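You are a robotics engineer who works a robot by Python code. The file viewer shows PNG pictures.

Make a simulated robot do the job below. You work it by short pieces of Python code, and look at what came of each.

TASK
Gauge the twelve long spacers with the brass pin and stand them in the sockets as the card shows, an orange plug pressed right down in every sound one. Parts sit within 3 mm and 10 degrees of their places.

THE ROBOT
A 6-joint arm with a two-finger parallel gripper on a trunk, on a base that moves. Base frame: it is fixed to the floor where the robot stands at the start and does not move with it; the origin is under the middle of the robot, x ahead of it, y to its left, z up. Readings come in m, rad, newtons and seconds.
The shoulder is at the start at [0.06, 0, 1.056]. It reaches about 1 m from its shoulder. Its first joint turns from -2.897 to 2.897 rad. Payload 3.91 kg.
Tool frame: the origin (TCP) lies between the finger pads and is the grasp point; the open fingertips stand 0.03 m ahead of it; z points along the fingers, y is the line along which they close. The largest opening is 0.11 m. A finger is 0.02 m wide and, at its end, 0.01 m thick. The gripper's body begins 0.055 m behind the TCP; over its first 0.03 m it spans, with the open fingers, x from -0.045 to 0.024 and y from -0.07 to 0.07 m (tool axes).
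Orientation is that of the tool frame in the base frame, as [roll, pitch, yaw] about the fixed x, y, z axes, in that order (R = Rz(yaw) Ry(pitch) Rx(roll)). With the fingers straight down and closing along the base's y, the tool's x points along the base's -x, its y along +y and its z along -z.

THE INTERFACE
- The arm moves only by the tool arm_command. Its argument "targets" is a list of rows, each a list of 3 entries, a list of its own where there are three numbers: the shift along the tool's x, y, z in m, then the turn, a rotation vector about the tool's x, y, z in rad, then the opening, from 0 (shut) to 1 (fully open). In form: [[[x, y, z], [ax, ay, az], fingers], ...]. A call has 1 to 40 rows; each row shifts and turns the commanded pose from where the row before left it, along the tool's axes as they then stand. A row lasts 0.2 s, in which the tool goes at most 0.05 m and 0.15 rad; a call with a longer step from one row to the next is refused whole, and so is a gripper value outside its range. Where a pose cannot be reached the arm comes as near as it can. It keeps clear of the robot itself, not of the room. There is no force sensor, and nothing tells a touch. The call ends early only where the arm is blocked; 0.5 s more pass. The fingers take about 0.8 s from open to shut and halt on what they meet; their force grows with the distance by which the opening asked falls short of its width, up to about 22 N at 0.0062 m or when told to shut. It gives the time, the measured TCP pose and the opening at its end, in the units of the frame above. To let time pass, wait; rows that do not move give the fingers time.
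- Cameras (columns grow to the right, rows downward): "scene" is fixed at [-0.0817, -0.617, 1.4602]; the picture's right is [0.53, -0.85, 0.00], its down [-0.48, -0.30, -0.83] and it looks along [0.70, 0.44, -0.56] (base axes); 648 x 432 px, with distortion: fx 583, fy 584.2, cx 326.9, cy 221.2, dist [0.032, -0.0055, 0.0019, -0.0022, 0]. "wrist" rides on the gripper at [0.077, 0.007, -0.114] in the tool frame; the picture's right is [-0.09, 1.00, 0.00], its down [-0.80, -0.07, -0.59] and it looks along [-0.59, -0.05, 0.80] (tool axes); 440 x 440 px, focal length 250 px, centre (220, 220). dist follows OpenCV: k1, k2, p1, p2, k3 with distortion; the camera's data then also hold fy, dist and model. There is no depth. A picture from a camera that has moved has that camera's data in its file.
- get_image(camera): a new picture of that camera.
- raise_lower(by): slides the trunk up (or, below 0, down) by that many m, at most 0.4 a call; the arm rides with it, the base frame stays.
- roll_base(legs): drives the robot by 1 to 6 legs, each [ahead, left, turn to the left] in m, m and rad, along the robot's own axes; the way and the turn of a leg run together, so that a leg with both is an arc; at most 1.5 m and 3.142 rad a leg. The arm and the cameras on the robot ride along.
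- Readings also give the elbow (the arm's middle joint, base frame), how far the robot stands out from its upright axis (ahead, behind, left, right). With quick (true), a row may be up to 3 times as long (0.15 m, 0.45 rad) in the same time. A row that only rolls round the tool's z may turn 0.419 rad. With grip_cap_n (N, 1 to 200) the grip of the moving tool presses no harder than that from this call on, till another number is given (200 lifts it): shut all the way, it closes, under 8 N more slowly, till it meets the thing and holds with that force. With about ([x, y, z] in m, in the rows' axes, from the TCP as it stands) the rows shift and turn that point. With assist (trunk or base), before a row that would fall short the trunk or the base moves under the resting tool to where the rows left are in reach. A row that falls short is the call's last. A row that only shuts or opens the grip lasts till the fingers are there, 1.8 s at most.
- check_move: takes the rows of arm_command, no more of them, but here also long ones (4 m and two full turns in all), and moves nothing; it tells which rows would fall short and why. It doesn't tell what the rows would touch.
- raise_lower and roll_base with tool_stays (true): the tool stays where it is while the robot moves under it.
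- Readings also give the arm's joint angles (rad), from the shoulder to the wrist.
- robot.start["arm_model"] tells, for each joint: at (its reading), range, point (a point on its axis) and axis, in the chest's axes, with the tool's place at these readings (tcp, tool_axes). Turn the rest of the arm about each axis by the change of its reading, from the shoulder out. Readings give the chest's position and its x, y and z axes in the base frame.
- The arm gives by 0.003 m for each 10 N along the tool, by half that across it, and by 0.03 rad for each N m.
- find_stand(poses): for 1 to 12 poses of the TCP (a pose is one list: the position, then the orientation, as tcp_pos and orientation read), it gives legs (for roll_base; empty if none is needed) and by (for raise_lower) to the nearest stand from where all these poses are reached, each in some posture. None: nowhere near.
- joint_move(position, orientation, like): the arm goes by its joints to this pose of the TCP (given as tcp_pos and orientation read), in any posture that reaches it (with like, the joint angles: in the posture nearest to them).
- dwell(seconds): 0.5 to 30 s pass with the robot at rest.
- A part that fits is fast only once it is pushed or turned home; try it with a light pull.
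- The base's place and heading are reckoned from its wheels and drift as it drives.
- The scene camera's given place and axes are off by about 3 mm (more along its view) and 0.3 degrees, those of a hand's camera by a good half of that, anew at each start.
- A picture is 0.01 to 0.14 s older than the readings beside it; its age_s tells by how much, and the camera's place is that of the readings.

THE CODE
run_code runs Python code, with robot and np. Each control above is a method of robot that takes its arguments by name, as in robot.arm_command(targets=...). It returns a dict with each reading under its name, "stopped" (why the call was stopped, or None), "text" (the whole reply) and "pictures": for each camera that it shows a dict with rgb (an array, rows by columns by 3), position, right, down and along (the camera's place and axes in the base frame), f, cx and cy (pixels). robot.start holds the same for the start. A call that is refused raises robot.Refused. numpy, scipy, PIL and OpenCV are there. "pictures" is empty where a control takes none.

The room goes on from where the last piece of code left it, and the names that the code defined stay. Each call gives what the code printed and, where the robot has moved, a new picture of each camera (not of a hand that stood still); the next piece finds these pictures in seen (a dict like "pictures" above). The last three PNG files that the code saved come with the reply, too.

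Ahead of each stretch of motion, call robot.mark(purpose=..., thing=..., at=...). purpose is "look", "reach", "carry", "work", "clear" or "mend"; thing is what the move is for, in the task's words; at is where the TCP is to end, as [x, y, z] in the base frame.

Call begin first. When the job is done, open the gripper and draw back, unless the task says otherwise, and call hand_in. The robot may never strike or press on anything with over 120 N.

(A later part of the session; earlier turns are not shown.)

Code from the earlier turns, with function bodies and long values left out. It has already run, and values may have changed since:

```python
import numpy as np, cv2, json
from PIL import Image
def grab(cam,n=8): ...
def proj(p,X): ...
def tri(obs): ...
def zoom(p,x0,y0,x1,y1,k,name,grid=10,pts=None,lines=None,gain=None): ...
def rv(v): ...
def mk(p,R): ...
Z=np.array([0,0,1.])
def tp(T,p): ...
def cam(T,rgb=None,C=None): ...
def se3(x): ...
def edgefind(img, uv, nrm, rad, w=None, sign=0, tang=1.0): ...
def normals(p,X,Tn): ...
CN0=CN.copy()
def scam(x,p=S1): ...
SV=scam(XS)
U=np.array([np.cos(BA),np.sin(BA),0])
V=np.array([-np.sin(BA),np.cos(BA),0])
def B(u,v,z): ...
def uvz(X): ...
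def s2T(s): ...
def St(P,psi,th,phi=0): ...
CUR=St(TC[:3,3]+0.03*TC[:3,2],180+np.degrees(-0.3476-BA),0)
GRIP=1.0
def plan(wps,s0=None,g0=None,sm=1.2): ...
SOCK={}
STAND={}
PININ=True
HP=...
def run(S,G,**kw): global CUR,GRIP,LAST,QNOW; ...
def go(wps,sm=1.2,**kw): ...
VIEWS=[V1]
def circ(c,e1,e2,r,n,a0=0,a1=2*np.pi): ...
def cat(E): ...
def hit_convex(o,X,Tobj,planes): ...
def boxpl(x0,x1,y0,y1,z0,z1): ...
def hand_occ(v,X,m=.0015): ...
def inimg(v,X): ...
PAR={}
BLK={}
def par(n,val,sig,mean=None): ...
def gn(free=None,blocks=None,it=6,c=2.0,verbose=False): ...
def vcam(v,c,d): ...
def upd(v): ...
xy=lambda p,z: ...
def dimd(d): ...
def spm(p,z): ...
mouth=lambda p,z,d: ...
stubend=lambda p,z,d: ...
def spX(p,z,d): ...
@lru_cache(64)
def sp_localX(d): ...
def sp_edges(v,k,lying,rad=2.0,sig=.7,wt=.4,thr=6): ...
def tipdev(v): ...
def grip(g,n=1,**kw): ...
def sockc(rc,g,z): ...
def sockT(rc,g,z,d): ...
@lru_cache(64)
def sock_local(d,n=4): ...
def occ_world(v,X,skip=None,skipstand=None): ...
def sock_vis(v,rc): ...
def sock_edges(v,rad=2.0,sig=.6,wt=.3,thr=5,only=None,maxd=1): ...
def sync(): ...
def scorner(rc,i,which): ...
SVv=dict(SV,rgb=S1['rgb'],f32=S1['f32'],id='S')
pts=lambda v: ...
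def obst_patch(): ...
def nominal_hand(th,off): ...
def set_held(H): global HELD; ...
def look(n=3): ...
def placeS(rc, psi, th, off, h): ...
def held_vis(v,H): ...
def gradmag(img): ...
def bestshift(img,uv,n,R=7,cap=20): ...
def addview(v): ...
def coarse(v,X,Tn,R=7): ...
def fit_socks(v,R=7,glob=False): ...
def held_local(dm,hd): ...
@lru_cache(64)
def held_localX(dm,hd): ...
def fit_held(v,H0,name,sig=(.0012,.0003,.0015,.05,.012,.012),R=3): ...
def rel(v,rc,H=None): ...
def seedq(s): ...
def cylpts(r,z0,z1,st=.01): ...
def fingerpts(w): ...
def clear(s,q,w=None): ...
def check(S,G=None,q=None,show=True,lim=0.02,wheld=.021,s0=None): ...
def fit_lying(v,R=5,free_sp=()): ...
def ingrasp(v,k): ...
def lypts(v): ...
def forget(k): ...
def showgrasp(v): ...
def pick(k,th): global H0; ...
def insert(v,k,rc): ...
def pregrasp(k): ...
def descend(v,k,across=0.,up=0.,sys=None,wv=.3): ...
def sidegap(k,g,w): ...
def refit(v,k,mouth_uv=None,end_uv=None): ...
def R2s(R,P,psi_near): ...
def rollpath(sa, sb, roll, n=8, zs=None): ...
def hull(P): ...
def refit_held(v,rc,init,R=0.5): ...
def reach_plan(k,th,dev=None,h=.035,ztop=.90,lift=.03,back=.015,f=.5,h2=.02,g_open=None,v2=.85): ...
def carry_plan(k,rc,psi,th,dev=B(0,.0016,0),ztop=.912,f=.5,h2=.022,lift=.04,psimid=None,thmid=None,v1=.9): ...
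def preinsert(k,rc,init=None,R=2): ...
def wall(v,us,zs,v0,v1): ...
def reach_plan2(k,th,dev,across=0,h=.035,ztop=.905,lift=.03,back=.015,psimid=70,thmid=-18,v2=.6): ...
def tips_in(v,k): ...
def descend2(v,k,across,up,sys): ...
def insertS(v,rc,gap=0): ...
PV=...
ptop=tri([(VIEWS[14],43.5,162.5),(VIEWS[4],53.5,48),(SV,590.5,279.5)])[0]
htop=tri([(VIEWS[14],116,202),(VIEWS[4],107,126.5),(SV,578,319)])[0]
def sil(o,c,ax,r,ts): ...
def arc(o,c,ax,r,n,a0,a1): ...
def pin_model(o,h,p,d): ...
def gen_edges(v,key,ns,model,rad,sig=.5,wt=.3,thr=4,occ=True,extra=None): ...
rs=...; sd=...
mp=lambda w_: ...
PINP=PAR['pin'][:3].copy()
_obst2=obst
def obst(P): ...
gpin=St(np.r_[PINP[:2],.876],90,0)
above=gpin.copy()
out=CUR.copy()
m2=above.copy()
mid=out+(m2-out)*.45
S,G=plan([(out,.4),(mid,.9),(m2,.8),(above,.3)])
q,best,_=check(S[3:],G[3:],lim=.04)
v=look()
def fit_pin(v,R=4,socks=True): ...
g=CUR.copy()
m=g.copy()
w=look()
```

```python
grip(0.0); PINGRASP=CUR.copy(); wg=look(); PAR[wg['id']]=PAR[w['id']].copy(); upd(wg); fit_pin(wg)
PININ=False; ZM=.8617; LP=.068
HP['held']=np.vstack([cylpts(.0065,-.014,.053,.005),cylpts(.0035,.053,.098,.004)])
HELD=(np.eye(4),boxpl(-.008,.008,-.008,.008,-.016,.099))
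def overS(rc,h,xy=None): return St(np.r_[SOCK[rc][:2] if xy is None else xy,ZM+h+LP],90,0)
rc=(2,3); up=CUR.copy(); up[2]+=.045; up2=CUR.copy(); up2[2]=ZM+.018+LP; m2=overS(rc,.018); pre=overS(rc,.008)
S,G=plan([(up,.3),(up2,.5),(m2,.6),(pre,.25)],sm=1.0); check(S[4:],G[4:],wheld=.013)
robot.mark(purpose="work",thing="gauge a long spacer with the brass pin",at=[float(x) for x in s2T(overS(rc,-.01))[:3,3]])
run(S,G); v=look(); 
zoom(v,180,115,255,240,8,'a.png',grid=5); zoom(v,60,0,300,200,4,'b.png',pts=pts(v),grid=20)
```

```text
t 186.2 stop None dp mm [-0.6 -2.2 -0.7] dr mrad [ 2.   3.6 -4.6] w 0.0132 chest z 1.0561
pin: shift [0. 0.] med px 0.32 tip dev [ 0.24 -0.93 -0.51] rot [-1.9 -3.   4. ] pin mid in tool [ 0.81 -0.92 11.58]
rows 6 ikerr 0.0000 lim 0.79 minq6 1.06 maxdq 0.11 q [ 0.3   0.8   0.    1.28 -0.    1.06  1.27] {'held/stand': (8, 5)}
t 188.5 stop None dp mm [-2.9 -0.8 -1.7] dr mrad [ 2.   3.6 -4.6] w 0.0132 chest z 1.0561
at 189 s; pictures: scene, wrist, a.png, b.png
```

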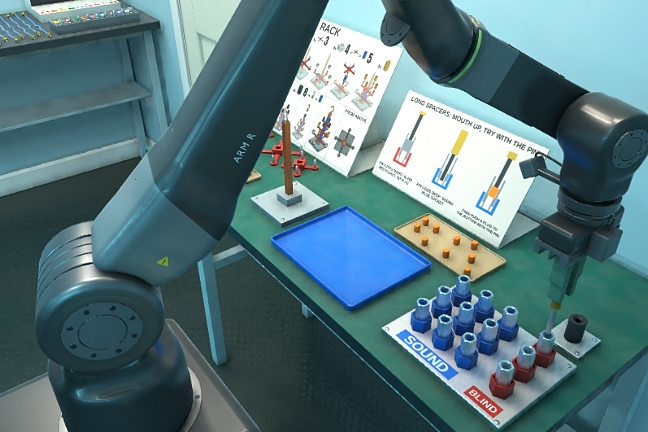

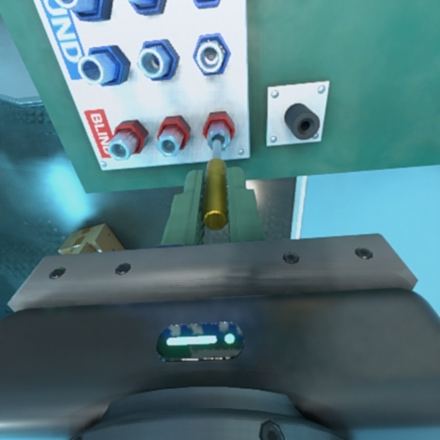

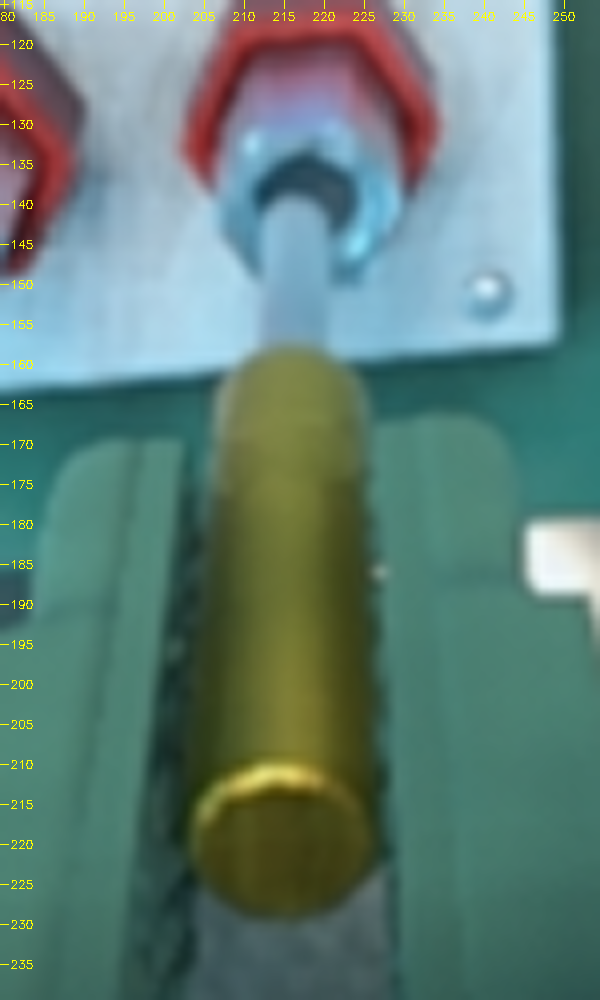

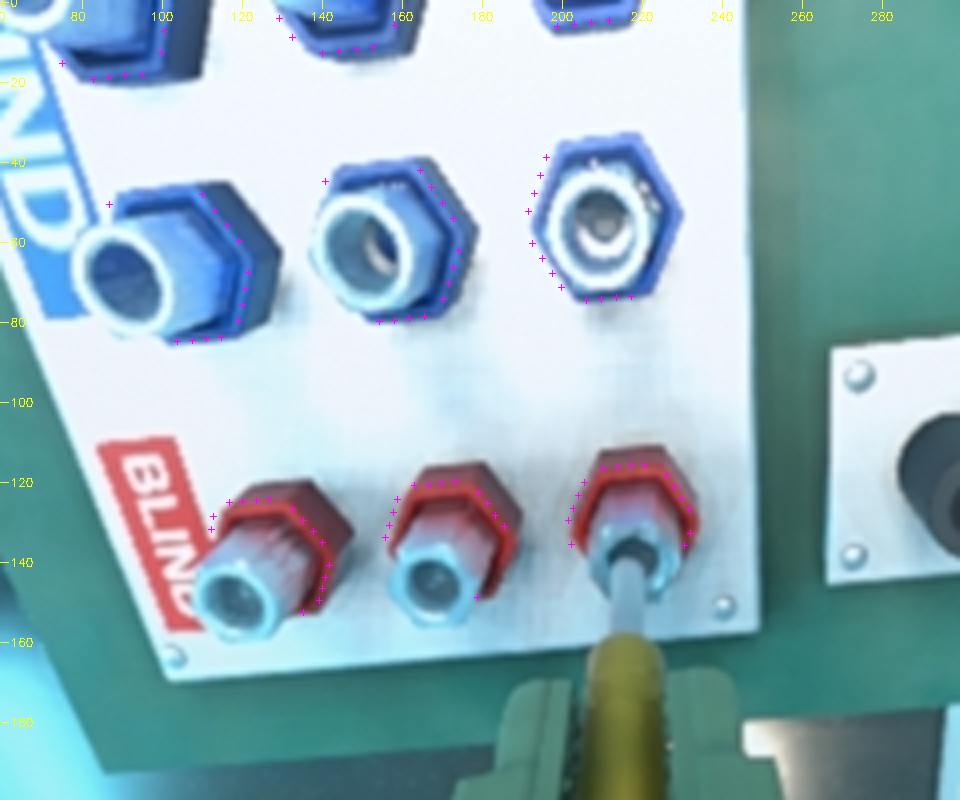

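```python
par('zm',ZM,.002); par('md',[.0066,.001,.009],[.001,.0004,.0005])
for rc_ in SOCK: par('m%d%d'%rc_,np.zeros(2),.0007)
def mouthc(rc,m,zm,g): return sockc(rc,g,zm)+m[0]*U+m[1]*V
def mouth_model(rc):
    def f(o,m,zm,g,md):
        c=mouthc(rc,m,zm,g); return cat([circ(c-md[1]*Z,U,V,md[0],20),circ(c,U,V,md[2],12,-np.pi/12,2*np.pi-np.pi/12)])
    return f
def mouth_ns(rc): return ['m%d%d'%rc,'zm','grid','md']
def mouth_edges(v,rad,only=None,maxang=42):
    out=[]
    for rc_ in (only or v['stand']):
        c=mouthc(rc_,*[PAR[n] for n in mouth_ns(rc_)[:3]]); d=v['position']-c
        if d[2]/np.linalg.norm(d)<np.cos(np.radians(maxang)) or rc_ in v.get('nomouth',()): continue
        def vis(v,X):
            h=hand_occ(v,X)
            if v.get('held') is not None: h|=hit_convex(v['position'],X,v['T']@se3(PAR[v['id']])@v['held'][0],v['held'][1])
            if v.get('held2') is not None: h|=hit_convex(v['position'],X,v['T']@se3(PAR[v['id']])@v['held2'][0],v['held2'][1])
            return ~h
        out.append(gen_edges(v,'mo%d%d_'%rc_+v['id'],mouth_ns(rc_),mouth_model(rc_),rad,occ=False,extra=vis,thr=6,wt=.4))
    return np.vstack(out) if out else np.zeros((0,3))
def MC(rc): return mouthc(rc,*[PAR[n] for n in mouth_ns(rc)[:3]])
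def hpin_model(o,p,d):
    ax=np.array([p[3],p[4],1.]); ax/=np.linalg.norm(ax); top=p[:3]; L=d[1]
    return cat([sil(o,top,ax,d[0],np.linspace(.046,L-.003,6)),arc(o,top+ax*.0005,ax,d[0]-.0004,10,100,260),arc(o,top+ax*L,ax,d[0],6,-65,65),
                sil(o,top,ax,d[2],L+np.linspace(.016,d[3]-.003,8)),arc(o,top+ax*(L+d[3]),ax,d[2],5,-60,60)])
def hpin_tip(p,d): ax=np.array([p[3],p[4],1.]); ax/=np.linalg.norm(ax); return p[:3]+ax*(d[1]+d[3])
par('hpd',[.0065,.0663,.0035,.045],[.0003,.0006,.0005,.002])
def fit_hpin(v,nm,rads=(2.5,1.8,1.2),tipvis=True):
    for rad in rads:
        pc=cam(np.eye(4)); X,Tn=hpin_model(pc['position'],PAR[nm],PAR['hpd']); I=np.arange(len(X) if tipvis else 28); uv,n=normals(pc,X[I],Tn[I]); o,st=edgefind(v['f32'],uv,n,rad); ok=st>4; I=I[ok]; q=(uv+o[:,None]*n)[ok]; n=n[ok]; pos=pc['position']
        BLK['hp_'+v['id']]=(['C',nm,'hpd'],lambda c,p,d,I=I,q=q,n=n:((proj(cam(np.eye(4),C=CN0@se3(c)),hpin_model(pos,p,d)[0][I])-q)*n).sum(1)/.5,.4)
        sd,rs=gn([nm],it=4)
    return proj(pc,hpin_model(pos,PAR[nm],PAR['hpd'])[0])
def set_pinheld(nm):
    global HELD,HELD2
    p=PAR[nm]; ax=np.array([p[3],p[4],1.]); ax/=np.linalg.norm(ax); H=mk(p[:3],rv(np.cross(Z,ax))); oc=lambda r,z0,z1:[((np.cos(a),np.sin(a),0),r) for a in np.arange(8)*np.pi/4]+[((0,0,1),z1),((0,0,-1),-z0)]
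    HELD=(H,oc(.0075,-.001,.0673)); HELD2=(H,oc(.0047,.06,.1125))
par('hp1',[.0008,0,-.0134,0,0],[.001,.0004,.001,.015,.01])
G1=VIEWS[-1]; hp=fit_hpin(G1,'hp1'); set_pinheld('hp1'); G1['held']=HELD; G1['held2']=HELD2
fit_socks(G1)
MV=[i for i,w_ in enumerate(VIEWS) if len(w_.get('stand',()))>0 and w_['s'][4]<=0 and 's' in w_ and i not in (7,53,54,55) and w_['position'][2]>.95 and any(k.endswith('_'+w_['id']) for k in BLK)]
print(MV)
for rad in (2,1.5,1.2):
    for i in MV: mouth_edges(VIEWS[i],rad)
    sd,rs=gn(['zm','md']+['m%d%d'%r_ for r_ in SOCK],it=4)
print('zm',PAR['zm'],PAR['md']*1e3,{r_:np.round(PAR['m%d%d'%r_]*1e3,1) for r_ in SOCK})
print('hp',PAR['hp1']*1e3,hpin_tip(PAR['hp1'],PAR['hpd'])*1e3)
S6=grab('scene',3); SV6=scam(PAR['S'],S6); T=G1['T']@se3(PAR[G1['id']])
zoom(SV6,530,280,590,365,11,'c.png',grid=5,pts=proj(SV6,np.vstack([tp(T,hpin_tip(PAR['hp1'],PAR['hpd'])),tp(T,PAR['hp1'][:3]+[0,0,.0663]),MC((2,3)),PAR['hold'][:3]])))
mo=mouth_edges(G1,1.2)
zoom(G1,180,115,255,240,8,'a.png',grid=5,pts=np.vstack([hp,proj(G1,mo)])); zoom(G1,60,20,250,170,6,'b.png',pts=proj(G1,mo),grid=20)
```

```text
sockets: shift [2.5 2. ] n 81 med px 0.33 tip dev mm [-0.87  0.65  1.13] rot [0.9 1.1 2.3]
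[6, 10, 11, 14, 15, 18, 19, 22, 23, 26, 27, 30, 31, 34, 35, 38, 39, 43, 44, 48, 49, 56, 57, 58]
zm [0.8613] [6.276  1.4669 9.4039] {(0, 0): array([0.2, 0.6]), (0, 1): array([0., 0.]), (0, 2): array([-1. ,  0.1]), (0, 3): array([-0.8, -0. ]), (1, 0): array([0., 0.]), (1, 1): array([0.5, 0.2]), (1, 2): array([0.3, 0.5]), (1, 3): array([-0.6, -0.5]), (2, 0): array([0., 0.]), (2, 1): array([-0.3,  0.4]), (2, 2): array([-0.7, -0.1]), (2, 3): array([-0.5,  0.1])}
hp [  0.4637  -0.0539 -13.3857   4.7276  -1.8066] [ 0.9899 -0.2549 97.9129]
at 189 s; pictures: c.png, a.png, b.png
```

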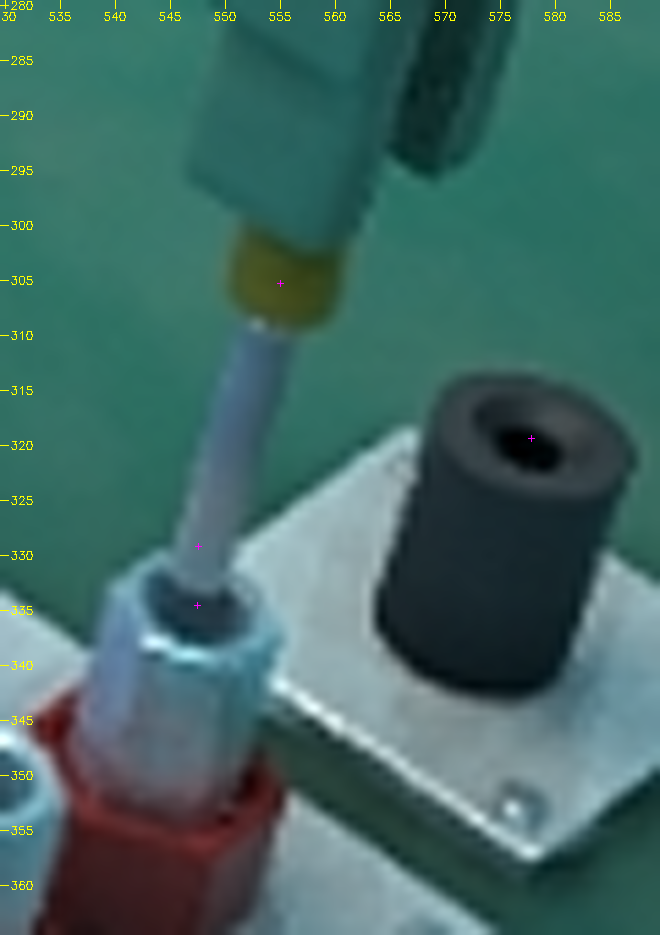

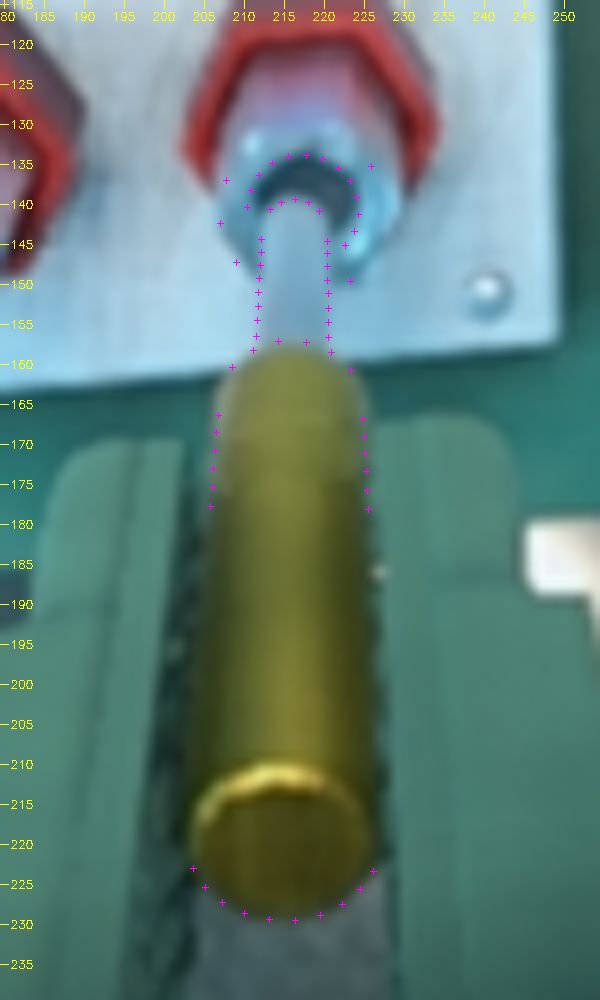

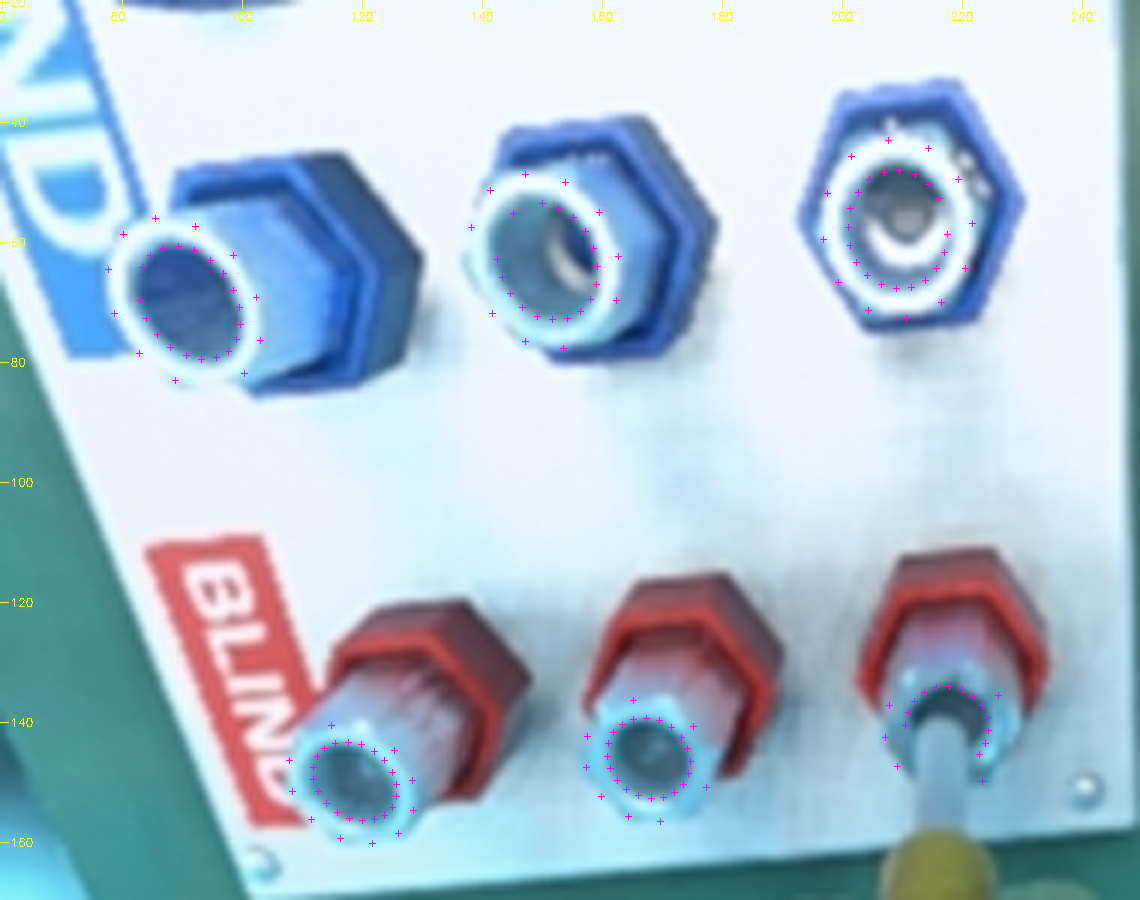

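```python
def scene_pin(v,Sx,nm,tip=True,rads=(2.5,1.5,1.2),free=()):
    Sx=dict(Sx); 
    for rad in rads:
        sv=scam(PAR['S'],Sx); T=v['T']@se3(PAR[v['id']]); o=tp(np.linalg.inv(T),sv['position'])[0]
        def model(p,d):
            ax=np.array([p[3],p[4],1.]); ax/=np.linalg.norm(ax); top=p[:3]; L=d[1]
            E=[sil(o,top,ax,d[0],np.linspace(L-.008,L-.001,3)),arc(o,top+ax*L,ax,d[0],7,-65,65),sil(o,top,ax,d[2],L+np.linspace(.012,d[3]-.004 if tip else .018,7 if tip else 2))]
            if tip: E.append(arc(o,top+ax*(L+d[3]),ax,d[2],5,-55,55))
            return cat(E)
        X,Tn=model(PAR[nm],PAR['hpd']); uv,n=normals(sv,tp(T,X),Tn@T[:3,:3].T); o_,st=edgefind(Sx['f32'],uv,n,rad,tang=.5); I=np.where(st>3)[0]; q=(uv+o_[:,None]*n)[I]; n=n[I]
        BLK['sp_'+v['id']]=(['S',v['id'],nm,'hpd'],lambda s_,dv,p,d,I=I,q=q,n=n:((proj(scam(s_),tp(v['T']@se3(dv),model(p,d)[0][I]))-q)*n).sum(1)/.4,.4)
        gn([v['id']]+list(free),it=4); upd(v)
    return proj(sv,tp(v['T']@se3(PAR[v['id']]),model(PAR[nm],PAR['hpd'])[0]))
def holder_model(o,h):
    return cat([sil(o,h[:3],Z,h[3],-np.linspace(.004,.028,5)),circ(h[:3],U,V,h[3],14)])
gen_edges(G1,'ho_'+G1['id'],['hold'],holder_model,1.5)
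sp_=scene_pin(G1,S6,'hp1',free=['hp1','hpd'])
for rad in (1.5,1.2):
    mouth_edges(G1,rad); sock_edges(G1,rad); gn([G1['id'],'hp1','hpd','zm']+['m%d%d'%r_ for r_ in SOCK],it=4); upd(G1)
sp_=scene_pin(G1,S6,'hp1',rads=(1.2,),free=['hp1','hpd'])
def tipw(v,nm): return tp(v['T']@se3(PAR[v['id']]),hpin_tip(PAR[nm],PAR['hpd']))[0]
print('dev',uvz(tipdev(G1))*1e3,PAR['hpd']*1e3,PAR['hp1']*1e3,'zm',PAR['zm'],'tip rel mouth',uvz(tipw(G1,'hp1')-MC((2,3)))*1e3)
zoom(SV6,530,280,590,365,11,'c.png',grid=5,pts=sp_)
```

```text
dev [-1.1122  0.1827 -0.9855] [ 6.4597 65.9524  3.5076 47.5279] [  0.8386   0.02   -13.8568  -1.2681  -2.6743] zm [0.8613] tip rel mouth [-1.0561  0.7093  5.7983]
at 189 s; pictures: c.png
```

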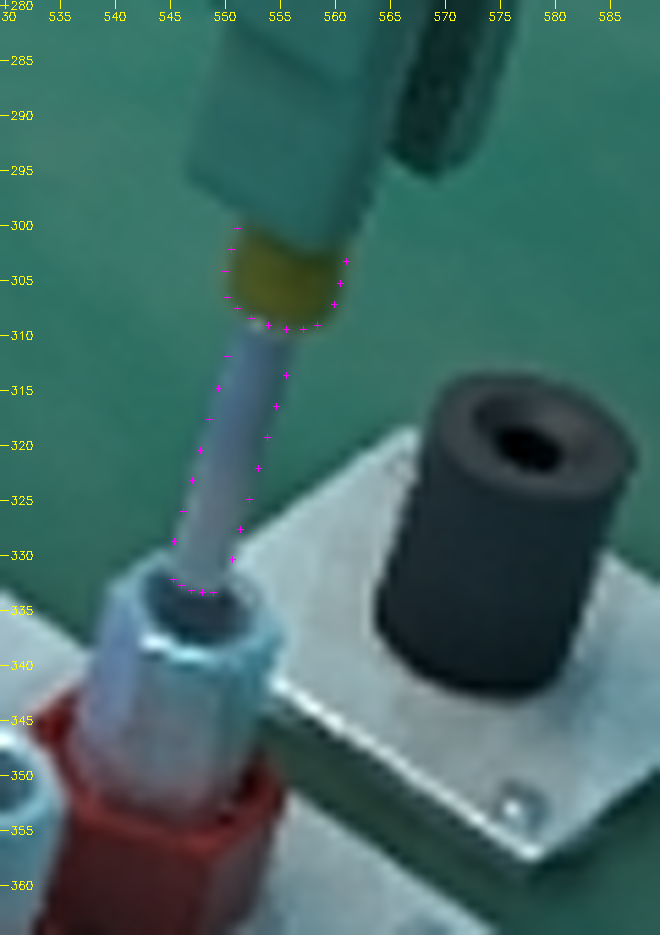

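```python
_look2=look; HELD2=None
def look(n=3):
    v=_look2(n); v['held2']=HELD2; return v
set_pinheld('hp1'); PN_='hp1'; GAUGE={}
def fit_top(v,R=5,free=(),holder=True):
    Xs=[];Ts=[]
    for rc_ in SOCK:
        r_=sock_vis(v,rc_); Xs.append(r_[1][r_[0]]);Ts.append(r_[2][r_[0]])
        c=MC(rc_); d=v['position']-c
        if d[2]/np.linalg.norm(d)>np.cos(np.radians(42)) and rc_ not in v.get('nomouth',()):
            X,Tn=mouth_model(rc_)(None,*[PAR[n] for n in mouth_ns(rc_)]); k=inimg(v,X)&~hand_occ(v,X); k[20:]=False; Xs.append(X[k]);Ts.append(Tn[k])
    sh=coarse(v,np.vstack(Xs),np.vstack(Ts),R)
    for i,rad in enumerate((2,1.5,1.2)):
        mouth_edges(v,rad); sock_edges(v,rad)
        if holder and not PININ: gen_edges(v,'ho_'+v['id'],['hold'],holder_model,rad)
        sd,rs=gn([v['id']]+(list(free) if i else []),it=4); upd(v)
    e=np.concatenate([r for k,r in rs.items() if k.endswith('_'+v['id']) and k[:2] in('mo','e_')]); return sh[0],len(e),np.median(np.abs(e))*.55,sd[v['id']]
ALLM=['m%d%d'%r_ for r_ in SOCK]
def pinlook(rc,prev=None,n=2,free=ALLM,show='a.png'):
    v=look(n)
    if prev is not None: PAR[v['id']]=PAR[prev['id']].copy(); upd(v)
    r_=fit_top(v,free=free); e=uvz(tipw(v,PN_)-MC(rc))*1e3
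    print(rc,'fit',r_[0],r_[1],'%.2f'%r_[2],'dev',np.round(uvz(tipdev(v))*1e3,1),'tip rel mouth',np.round(e,2))
    v['e']=e; return v
def aim(v,rc,depth,devz=.0003):
    e=v['e']*1e-3; s1=CUR.copy(); s1[:3]-=e[0]*U+e[1]*V; s1[2]-=max(0,e[2]-.002)*.6
    s2=s1.copy(); s2[2]=PAR['zm'][0]-depth+(hpin_tip(PAR[PN_],PAR['hpd'])[2]-.03)-devz
    return s1,s2
G1['e']=uvz(tipw(G1,'hp1')-MC((2,3)))*1e3
s1,s2=aim(G1,(2,3),.014); go([(s1,.1),(s2,.15)],sm=.8)
w=pinlook((2,3),G1); S7=grab('scene',2); scene_pin(w,S7,'hp1',tip=False); print('with scene',uvz(tipw(w,'hp1')-MC((2,3)))*1e3)
par('hpt',PAR['hp1'],[.002,.001,.003,.03,.02]); hp=fit_hpin(w,'hpt',tipvis=False); BLK.pop('hp_'+w['id']); print('pin in hand now',PAR['hpt']*1e3)
zoom(w,180,115,255,240,8,'a.png',grid=5,pts=np.vstack([hp,proj(w,mouth_edges(w,1.2))]))
```

```text
t 189.7 stop None dp mm [-2.4 -1.9  6.3] dr mrad [ 2.   3.6 -4.6] w 0.0132 chest z 1.0572
(2, 3) fit [ 3. -2.] 251 0.33 dev [-1.5  0.5  5.3] tip rel mouth [-0.39  0.39 -9.04]
with scene [-0.3133  0.4389 -8.7331]
pin in hand now [  1.5552   0.0875 -14.7035  -7.662   -5.8191]
at 190 s; pictures: scene, wrist, a.png
```

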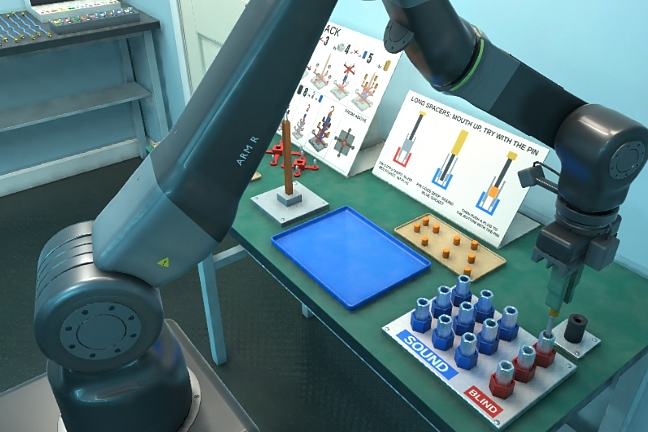

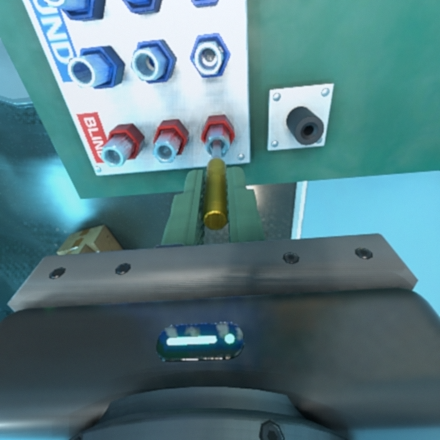

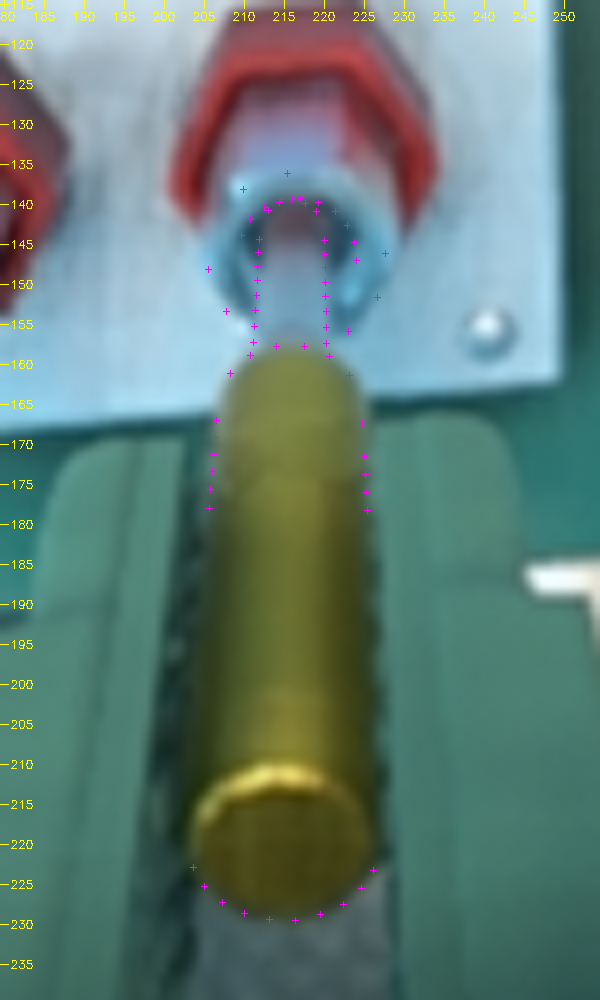

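```python
GAUGE[(2,3)]=9.0; LP=hpin_tip(PAR[PN_],PAR['hpd'])[2]-.03; ZM=PAR['zm'][0]
def hop(rc,dev,h=.006,purpose=None):
    tip=hpin_tip(PAR[PN_],PAR['hpd']); off=s2T(CUR)[:3,:3]@np.r_[tip[:2],0]
    pre=St(np.r_[MC(rc)[:2],ZM+h+LP]-off-np.r_[dev[:2],0],CUR[3],0); a=CUR.copy(); a[2]=ZM+.007+LP
    b=a+(pre-a)*.1; b[2]=ZM+.017+LP; c=a+(pre-a)*.85; c[2]=ZM+.017+LP
    go([(a,.4),(b,.35),(c,.45),(pre,.22)],sm=.9)
def gauge(rc,depth,prev,dev=None):
    robot.mark(purpose="work",thing="gauge a long spacer with the brass pin",at=[float(x) for x in s2T(overS(rc,-depth))[:3,3]])
    hop(rc,DEVT if dev is None else dev); v=pinlook(rc,None); assert np.abs(v['e'][:2]).max()<3.5 and v['e'][2]>1.5
    s1,s2=aim(v,rc,depth); go([(s1,.1),(s2,.15 if depth<.02 else .22)],sm=.8)
    w=pinlook(rc,v); GAUGE[rc]=-w['e'][2]; return v,w
DEVT=B(-.0011,.0003,0)
v,w=gauge((1,3),.0125,w); a=zoom(w,190,120,245,180,10,None)
v,w=gauge((0,3),.0125,w); b=zoom(w,190,120,245,180,10,None); Image.fromarray(np.hstack([a,b])).save('a.png'); print(GAUGE)
```

```text
t 191.4 stop None dp mm [-2.   0.1 -0.3] dr mrad [ 2.   3.6 -4.6] w 0.0132 chest z 1.0565
(1, 3) fit [-0.5  1. ] 233 0.32 dev [ 0.1  0.9 -0.4] tip rel mouth [1.06 0.65 5.61]
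t 192.7 stop None dp mm [-1.2 -0.9  5. ] dr mrad [ 6.   1.6 -2.6] w 0.0132 chest z 1.0567
(1, 3) fit [ 0. -2.] 237 0.35 dev [-0.2  0.6  3.7] tip rel mouth [-0.18 -0.32 -9.14]
t 194.3 stop None dp mm [-1.8 -0.2  0.2] dr mrad [ 5.   3.6 -2.6] w 0.0132 chest z 1.0568
(0, 3) fit [0.5 1.5] 233 0.27 dev [-0.2  1.3 -0.6] tip rel mouth [0.71 1.01 5.35]
t 195.5 stop None dp mm [-0.5 -0.2  5.4] dr mrad [ 2.   1.6 -5.6] w 0.0132 chest z 1.056
(0, 3) fit [-3.  -1.5] 229 0.31 dev [0.7 0.9 3.4] tip rel mouth [ 1.07 -0.46 -9.4 ]
{(2, 3): 9.0, (1, 3): np.float64(9.13620547303795), (0, 3): np.float64(9.398795159760942)}
at 196 s; pictures: scene, wrist, a.png
```

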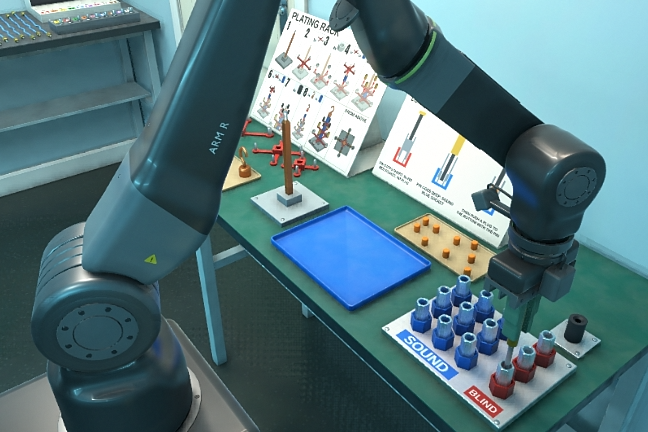

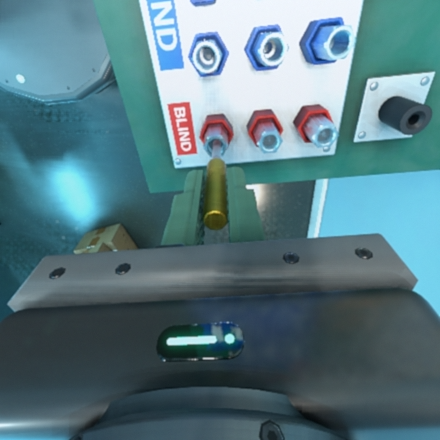

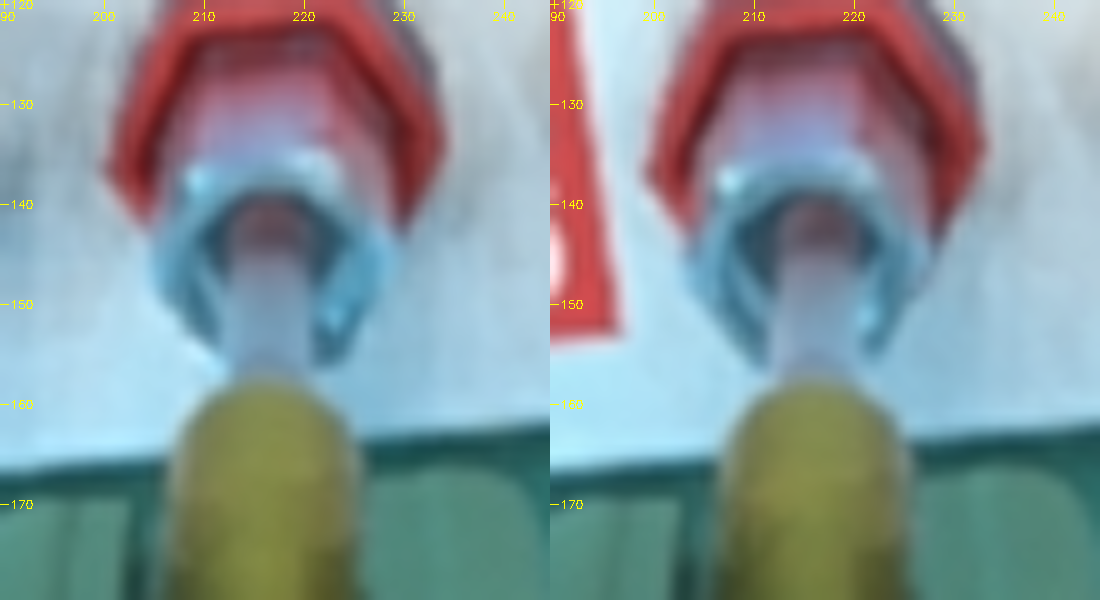

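```python
def gauge2(rc,depth=.040):
    robot.mark(purpose="work",thing="gauge a long spacer with the brass pin",at=[float(x) for x in s2T(overS(rc,-depth))[:3,3]])
    hop(rc,DEVT); v=pinlook(rc,None); assert np.abs(v['e'][:2]).max()<3.2 and v['e'][2]>1.5
    s1,s2=aim(v,rc,.024); go([(s1,.12),(s2,.25)],sm=.8)
    w=pinlook(rc,v); assert w['e'][2]<-21.5,'stopped short'
    e=w['e']*1e-3; s1=CUR.copy(); s1[:3]-=e[0]*U+e[1]*V; s1[2]-=.002; s2=s1.copy(); s2[2]=CUR[2]-(depth-.024)
    go([(s1,.06),(s2,.15)],sm=.7)
    x=pinlook(rc,w); GAUGE[rc]=-x['e'][2]
    return np.hstack([zoom(y,192,122,242,180,7,None,grid=0,pts=proj(y,mouth_model(rc)(None,*[PAR[n] for n in mouth_ns(rc)])[0][:20:2])) for y in (v,w,x)]),x
DEVT=B(-.0002,.0008,0)
im,x=gauge2((0,2)); Image.fromarray(im).save('a.png')
```

```text
t 197.3 stop None dp mm [-0.9  0.6  1.2] dr mrad [ 2.   3.6 -5.6] w 0.0132 chest z 1.0558
(0, 2) fit [-1.   0.5] 343 0.25 dev [ 0.7  1.2 -0.3] tip rel mouth [0.71 0.26 5.67]
t 198.6 stop None dp mm [-0.8  0.8  0.1] dr mrad [ 2.   3.6 -5.6] w 0.0132 chest z 1.0558
(0, 2) fit [ 0.5 -0.5] 340 0.23 dev [ 0.1  1.  -0.8] tip rel mouth [ -0.61  -0.17 -25.14]
t 199.7 stop None dp mm [-1.4 -0.4 -0.5] dr mrad [ 4.   3.6 -5.6] w 0.0132 chest z 1.0558
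(0, 2) fit [ 0.  -1.5] 286 0.23 dev [-0.6  0.6  0.1] tip rel mouth [ -0.7   -0.46 -40.23]
at 200 s; pictures: scene, wrist, a.png
```

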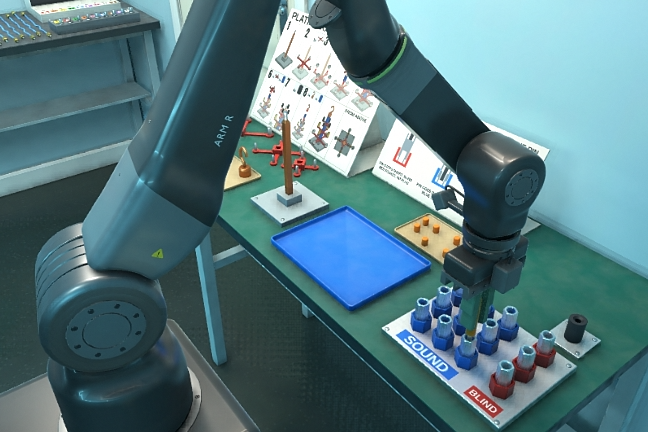

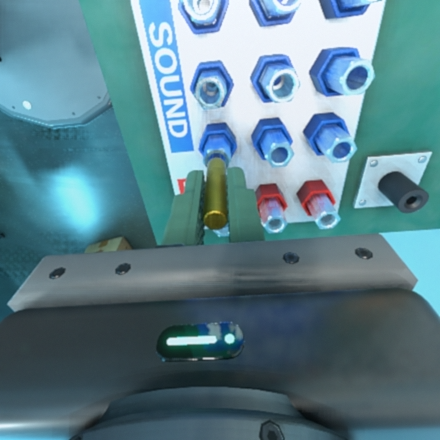

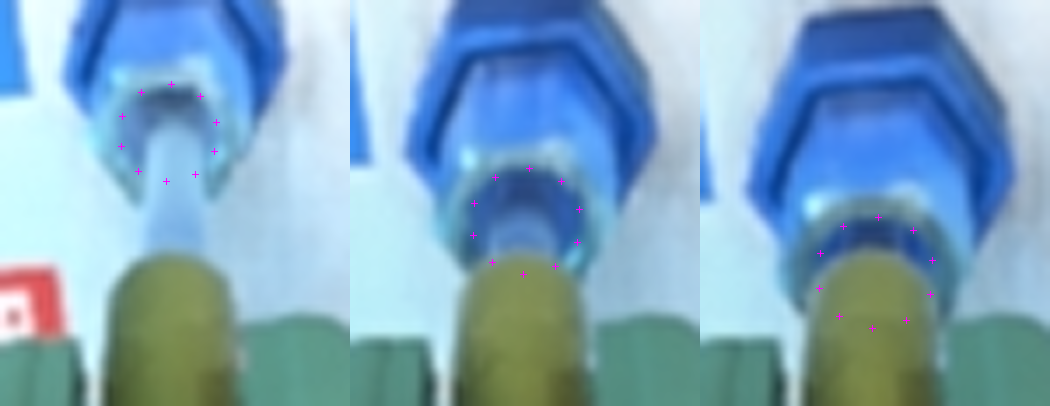

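```python
def gauge3(rc,depth=.039):
    robot.mark(purpose="work",thing="gauge a long spacer with the brass pin",at=[float(x) for x in s2T(overS(rc,-depth))[:3,3]])
    hop(rc,DEVT); v=pinlook(rc,None); assert np.abs(v['e'][:2]).max()<3.2 and v['e'][2]>1.5
    mean=uvz(DEVT)[:2]*1e3; v['e'][:2]+=.35*(mean-uvz(tipdev(v))[:2]*1e3)
    s1,s2=aim(v,rc,depth,devz=0); m=s2.copy(); m[2]+=.014; go([(s1,.12),(m,.3),(s2,.15)],sm=.8)
    x=pinlook(rc,v); GAUGE[rc]=-x['e'][2]
    IMS.append(np.vstack([zoom(y,192,122,242,180,5,None,grid=0,pts=proj(y,mouth_model(rc)(None,*[PAR[n] for n in mouth_ns(rc)])[0][:20:2])) for y in (v,x)])); Image.fromarray(np.hstack(IMS)).save('a.png')
    assert GAUGE[rc]>35,'stopped short'
    return x
IMS=[]; DEVT=B(-.0002,.0007,0)
for rc_ in [(1,2),(2,2),(2,1),(1,1)]: x=gauge3(rc_)
```

```text
t 201.6 stop None dp mm [-1.5 -0.6  1.3] dr mrad [ 4.   3.6 -5.6] w 0.0132 chest z 1.0558
(1, 2) fit [ 1.5 -1. ] 318 0.28 dev [-0.9  0.4  1.2] tip rel mouth [-0.95 -0.46  7.2 ]
t 203.1 stop None dp mm [-1.2 -0.4  0.3] dr mrad [ 2.   3.6 -5.6] w 0.0132 chest z 1.0558
(1, 2) fit [-1.   0.5] 301 0.24 dev [-0.5  0.8  0.5] tip rel mouth [  0.19   0.41 -38.54]
t 205.1 stop None dp mm [-1.4 -0.  -0.5] dr mrad [ 2.   3.6 -5.6] w 0.0132 chest z 1.0558
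(2, 2) fit [0.5 0.5] 364 0.30 dev [-0.2  0.6 -1.6] tip rel mouth [-0.13 -0.24  4.41]
t 206.6 stop None dp mm [-0.5 -1.   0.6] dr mrad [ 2.   3.6 -5.6] w 0.0132 chest z 1.0558
(2, 2) fit [ 0.  -1.5] 314 0.26 dev [-0.  0.  0.] tip rel mouth [  0.25  -0.44 -38.99]
t 208.5 stop None dp mm [-1.   0.1  1.9] dr mrad [ 2.   3.6 -5.6] w 0.0132 chest z 1.0558
(2, 1) fit [2.  0.5] 311 0.28 dev [-0.8  1.1  0.2] tip rel mouth [-0.77  0.44  6.23]
t 210.1 stop None dp mm [-1.8  1.2 -0.5] dr mrad [ 2.   3.6 -5.6] w 0.0132 chest z 1.0558
(2, 1) fit [-0.5 -1. ] 284 0.27 dev [-0.9  0.5 -1. ] tip rel mouth [ -0.16  -0.42 -40.04]
t 212.1 stop None dp mm [-2.6  0.7  1.3] dr mrad [ 2.   3.6 -5.6] w 0.0132 chest z 1.0558
(1, 1) fit [0.5 0.5] 287 0.31 dev [-0.5  0.7 -0.9] tip rel mouth [-0.31  0.05  5.11]
t 213.6 stop None dp mm [-1.1  0.6  0.1] dr mrad [ 2.   3.6 -5.6] w 0.0132 chest z 1.0558
(1, 1) fit [ 0.5 -0.5] 282 0.35 dev [-0.8  0.7 -0. ] tip rel mouth [ -0.63   0.1  -39.03]
at 214 s; pictures: scene, wrist, a.png
```

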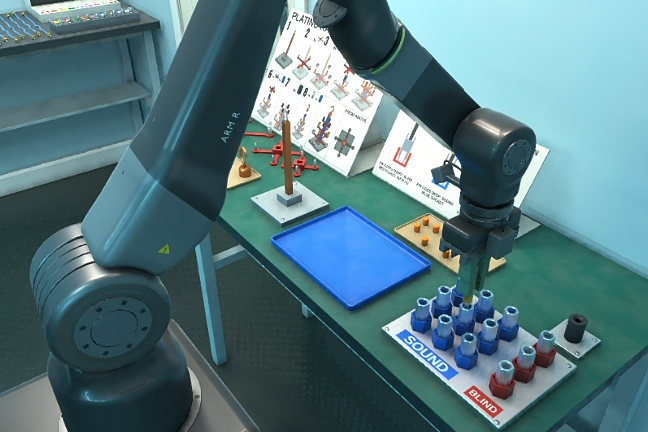

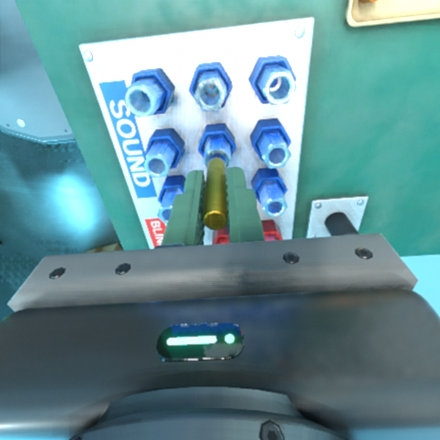

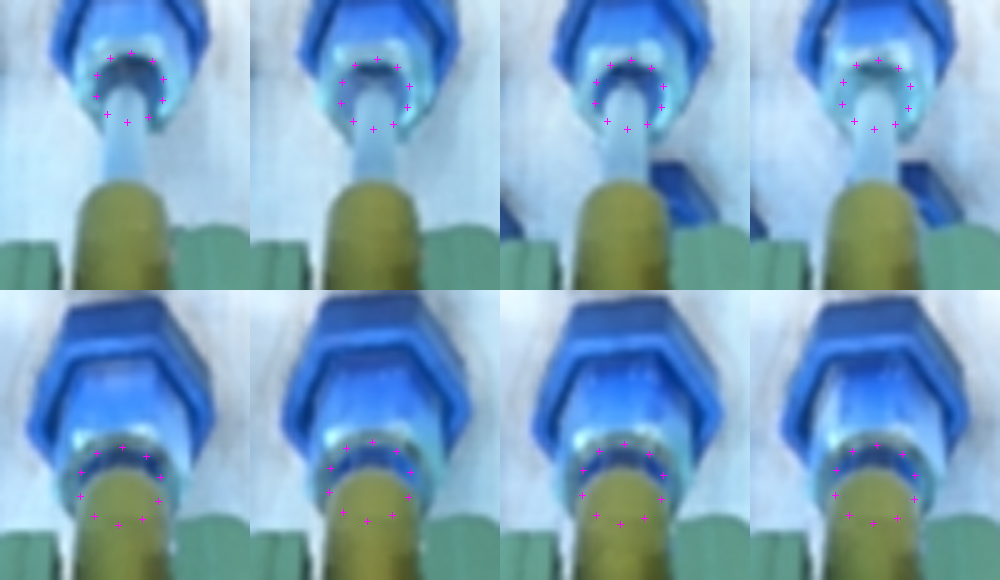

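```python
IMS=[]; DEVT=B(-.0005,.0007,0)
for rc_ in [(0,1),(0,0),(1,0),(2,0)]: x=gauge3(rc_)
print({k:round(float(d),1) for k,d in GAUGE.items()})
```

```text
t 215.6 stop None dp mm [-1.5  0.6 -1. ] dr mrad [ 2.   3.6 -5.6] w 0.0132 chest z 1.0558
(0, 1) fit [-1.   1.5] 347 0.33 dev [ 0.9  1.3 -2.2] tip rel mouth [1.29 0.6  3.75]
t 217.1 stop None dp mm [-1.8  0.6  2.2] dr mrad [ 2.   3.6 -5.6] w 0.0132 chest z 1.0558
(0, 1) fit [ 1. -2.] 307 0.33 dev [-0.5  0.9 -0.1] tip rel mouth [ -0.93  -0.14 -39.07]
t 219.0 stop None dp mm [-0.7 -1.   0.7] dr mrad [ 2.   3.6 -5.6] w 0.0132 chest z 1.0558
(0, 0) fit [ 1.5 -1.5] 242 0.31 dev [-1.  -1.6 -0.5] tip rel mouth [-0.69 -2.13  5.51]
t 220.5 stop None dp mm [-1.2 -0.8  1.9] dr mrad [ 2.   8.6 -4.6] w 0.0132 chest z 1.0558
(0, 0) fit [-2.  0.] 190 0.24 dev [-0.1 -1.1  0.2] tip rel mouth [  0.78  -0.4  -38.79]
t 222.4 stop None dp mm [-1.3  0.6  1.5] dr mrad [ 0.   3.6 -4.6] w 0.0132 chest z 1.0558
(1, 0) fit [ 0. -1.] 182 0.24 dev [-0.2  0.4  1.6] tip rel mouth [ 0.25 -0.24  7.65]
t 223.9 stop None dp mm [-2.5  1.3  1.7] dr mrad [ 0.   3.6 -4.6] w 0.0132 chest z 1.0558
(1, 0) fit [1. 1.] 160 0.22 dev [-0.7  1.1  0.1] tip rel mouth [ -0.49   0.6  -38.92]
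t 226.0 stop None dp mm [-1.3  1.2  2.1] dr mrad [ 0.   3.6 -4.6] w 0.0132 chest z 1.0558
(2, 0) fit [ 1.5 -0.5] 205 0.28 dev [-0.5  0.2  0.3] tip rel mouth [-0.19 -0.34  6.27]
t 227.7 stop None dp mm [-1.3 -1.   1.6] dr mrad [ 0.   3.6 -4.6] w 0.0132 chest z 1.0558
(2, 0) fit [0.5 0. ] 183 0.32 dev [-0.8  0.9  1. ] tip rel mouth [ -0.35   0.58 -38.01]
{(2, 3): 9.0, (1, 3): 9.1, (0, 3): 9.4, (0, 2): 40.2, (1, 2): 38.5, (2, 2): 39.0, (2, 1): 40.0, (1, 1): 39.0, (0, 1): 39.1, (0, 0): 38.8, (1, 0): 38.9, (2, 0): 38.0}
at 228 s; pictures: scene, wrist, a.png
```

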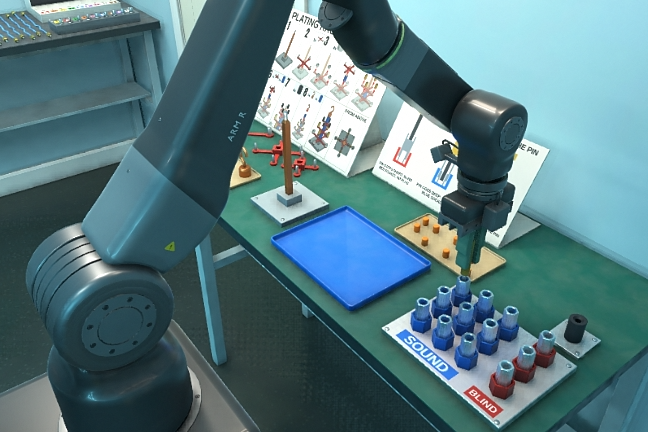

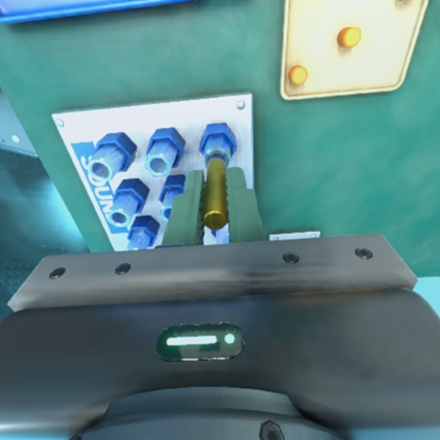

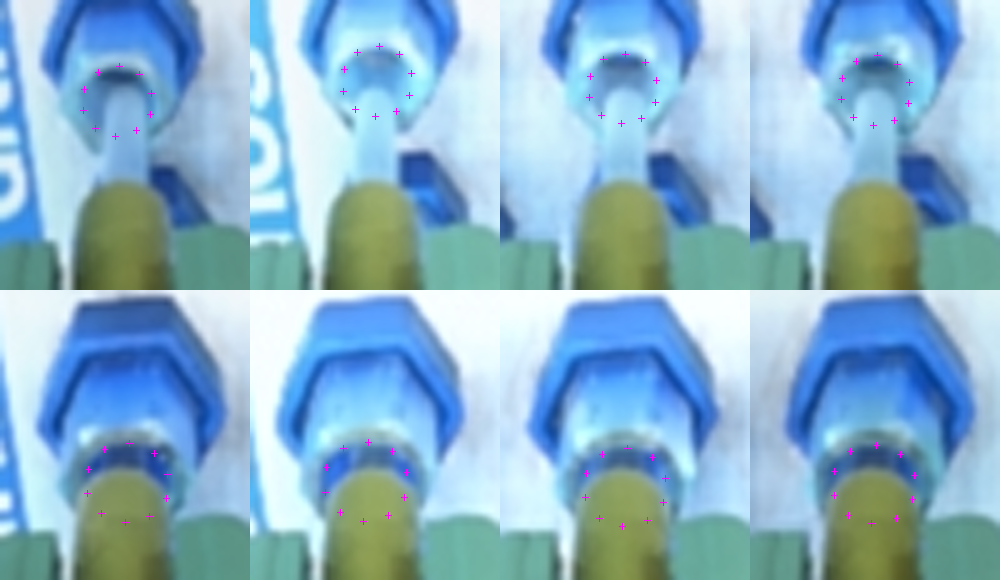

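```python
def pin_home_pre():
    tip=hpin_tip(PAR[PN_],PAR['hpd']); off=s2T(CUR)[:3,:3]@np.r_[tip[:2],0]; h=PAR['hold'][:3]
    pre=St(np.r_[h[:2],h[2]+.007+LP]-off-B(-.0002,0,0),CUR[3],0); a=CUR.copy(); a[2]=ZM+.007+LP
    b=a+(pre-a)*.06; b[2]=ZM+.02+LP; c=a+(pre-a)*.85; c[2]=ZM+.018+LP; d=pre.copy(); d[2]+=.012
    S,G=plan([(a,.4),(b,.4),(c,.8),(d,.45),(pre,.22)],sm=.9); q,best,_=check(S[3:],G[3:],wheld=.013)
    robot.mark(purpose="carry",thing="brass pin back to its holder",at=[float(x) for x in np.r_[h[:2],.906]])
    run(S,G); v=look(); r_=fit_top(v); e=uvz(tipw(v,PN_)-h)*1e3; v['e']=e
    print('fit',r_[:3],'dev',np.round(uvz(tipdev(v))*1e3,1),'tip rel holder',np.round(e,2))
    zoom(v,190,115,245,180,12,'a.png',grid=5,gain=.6,pts=proj(v,np.vstack([holder_model(v['position'],PAR['hold'])[0],circ(h,U,V,.0072,10)[0]]))); return v
v=pin_home_pre()
```

```text
rows 8 ikerr 0.0000 lim 0.81 minq6 0.90 maxdq 0.14 q [ 0.26  0.97  0.    0.99 -0.    1.17  1.31] {'held/pin': (8, 7), 'held/stand': (19, 0)}
t 230.4 stop None dp mm [-2.2  0.6  1.9] dr mrad [ 2.   3.6 -4.6] w 0.0132 chest z 1.0563
fit (array([3., 1.]), 206, np.float64(0.25730335425992634)) dev [-1.4  1.2  1.5] tip rel holder [-1.11  1.15  8.51]
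at 230 s; pictures: scene, wrist, a.png
```

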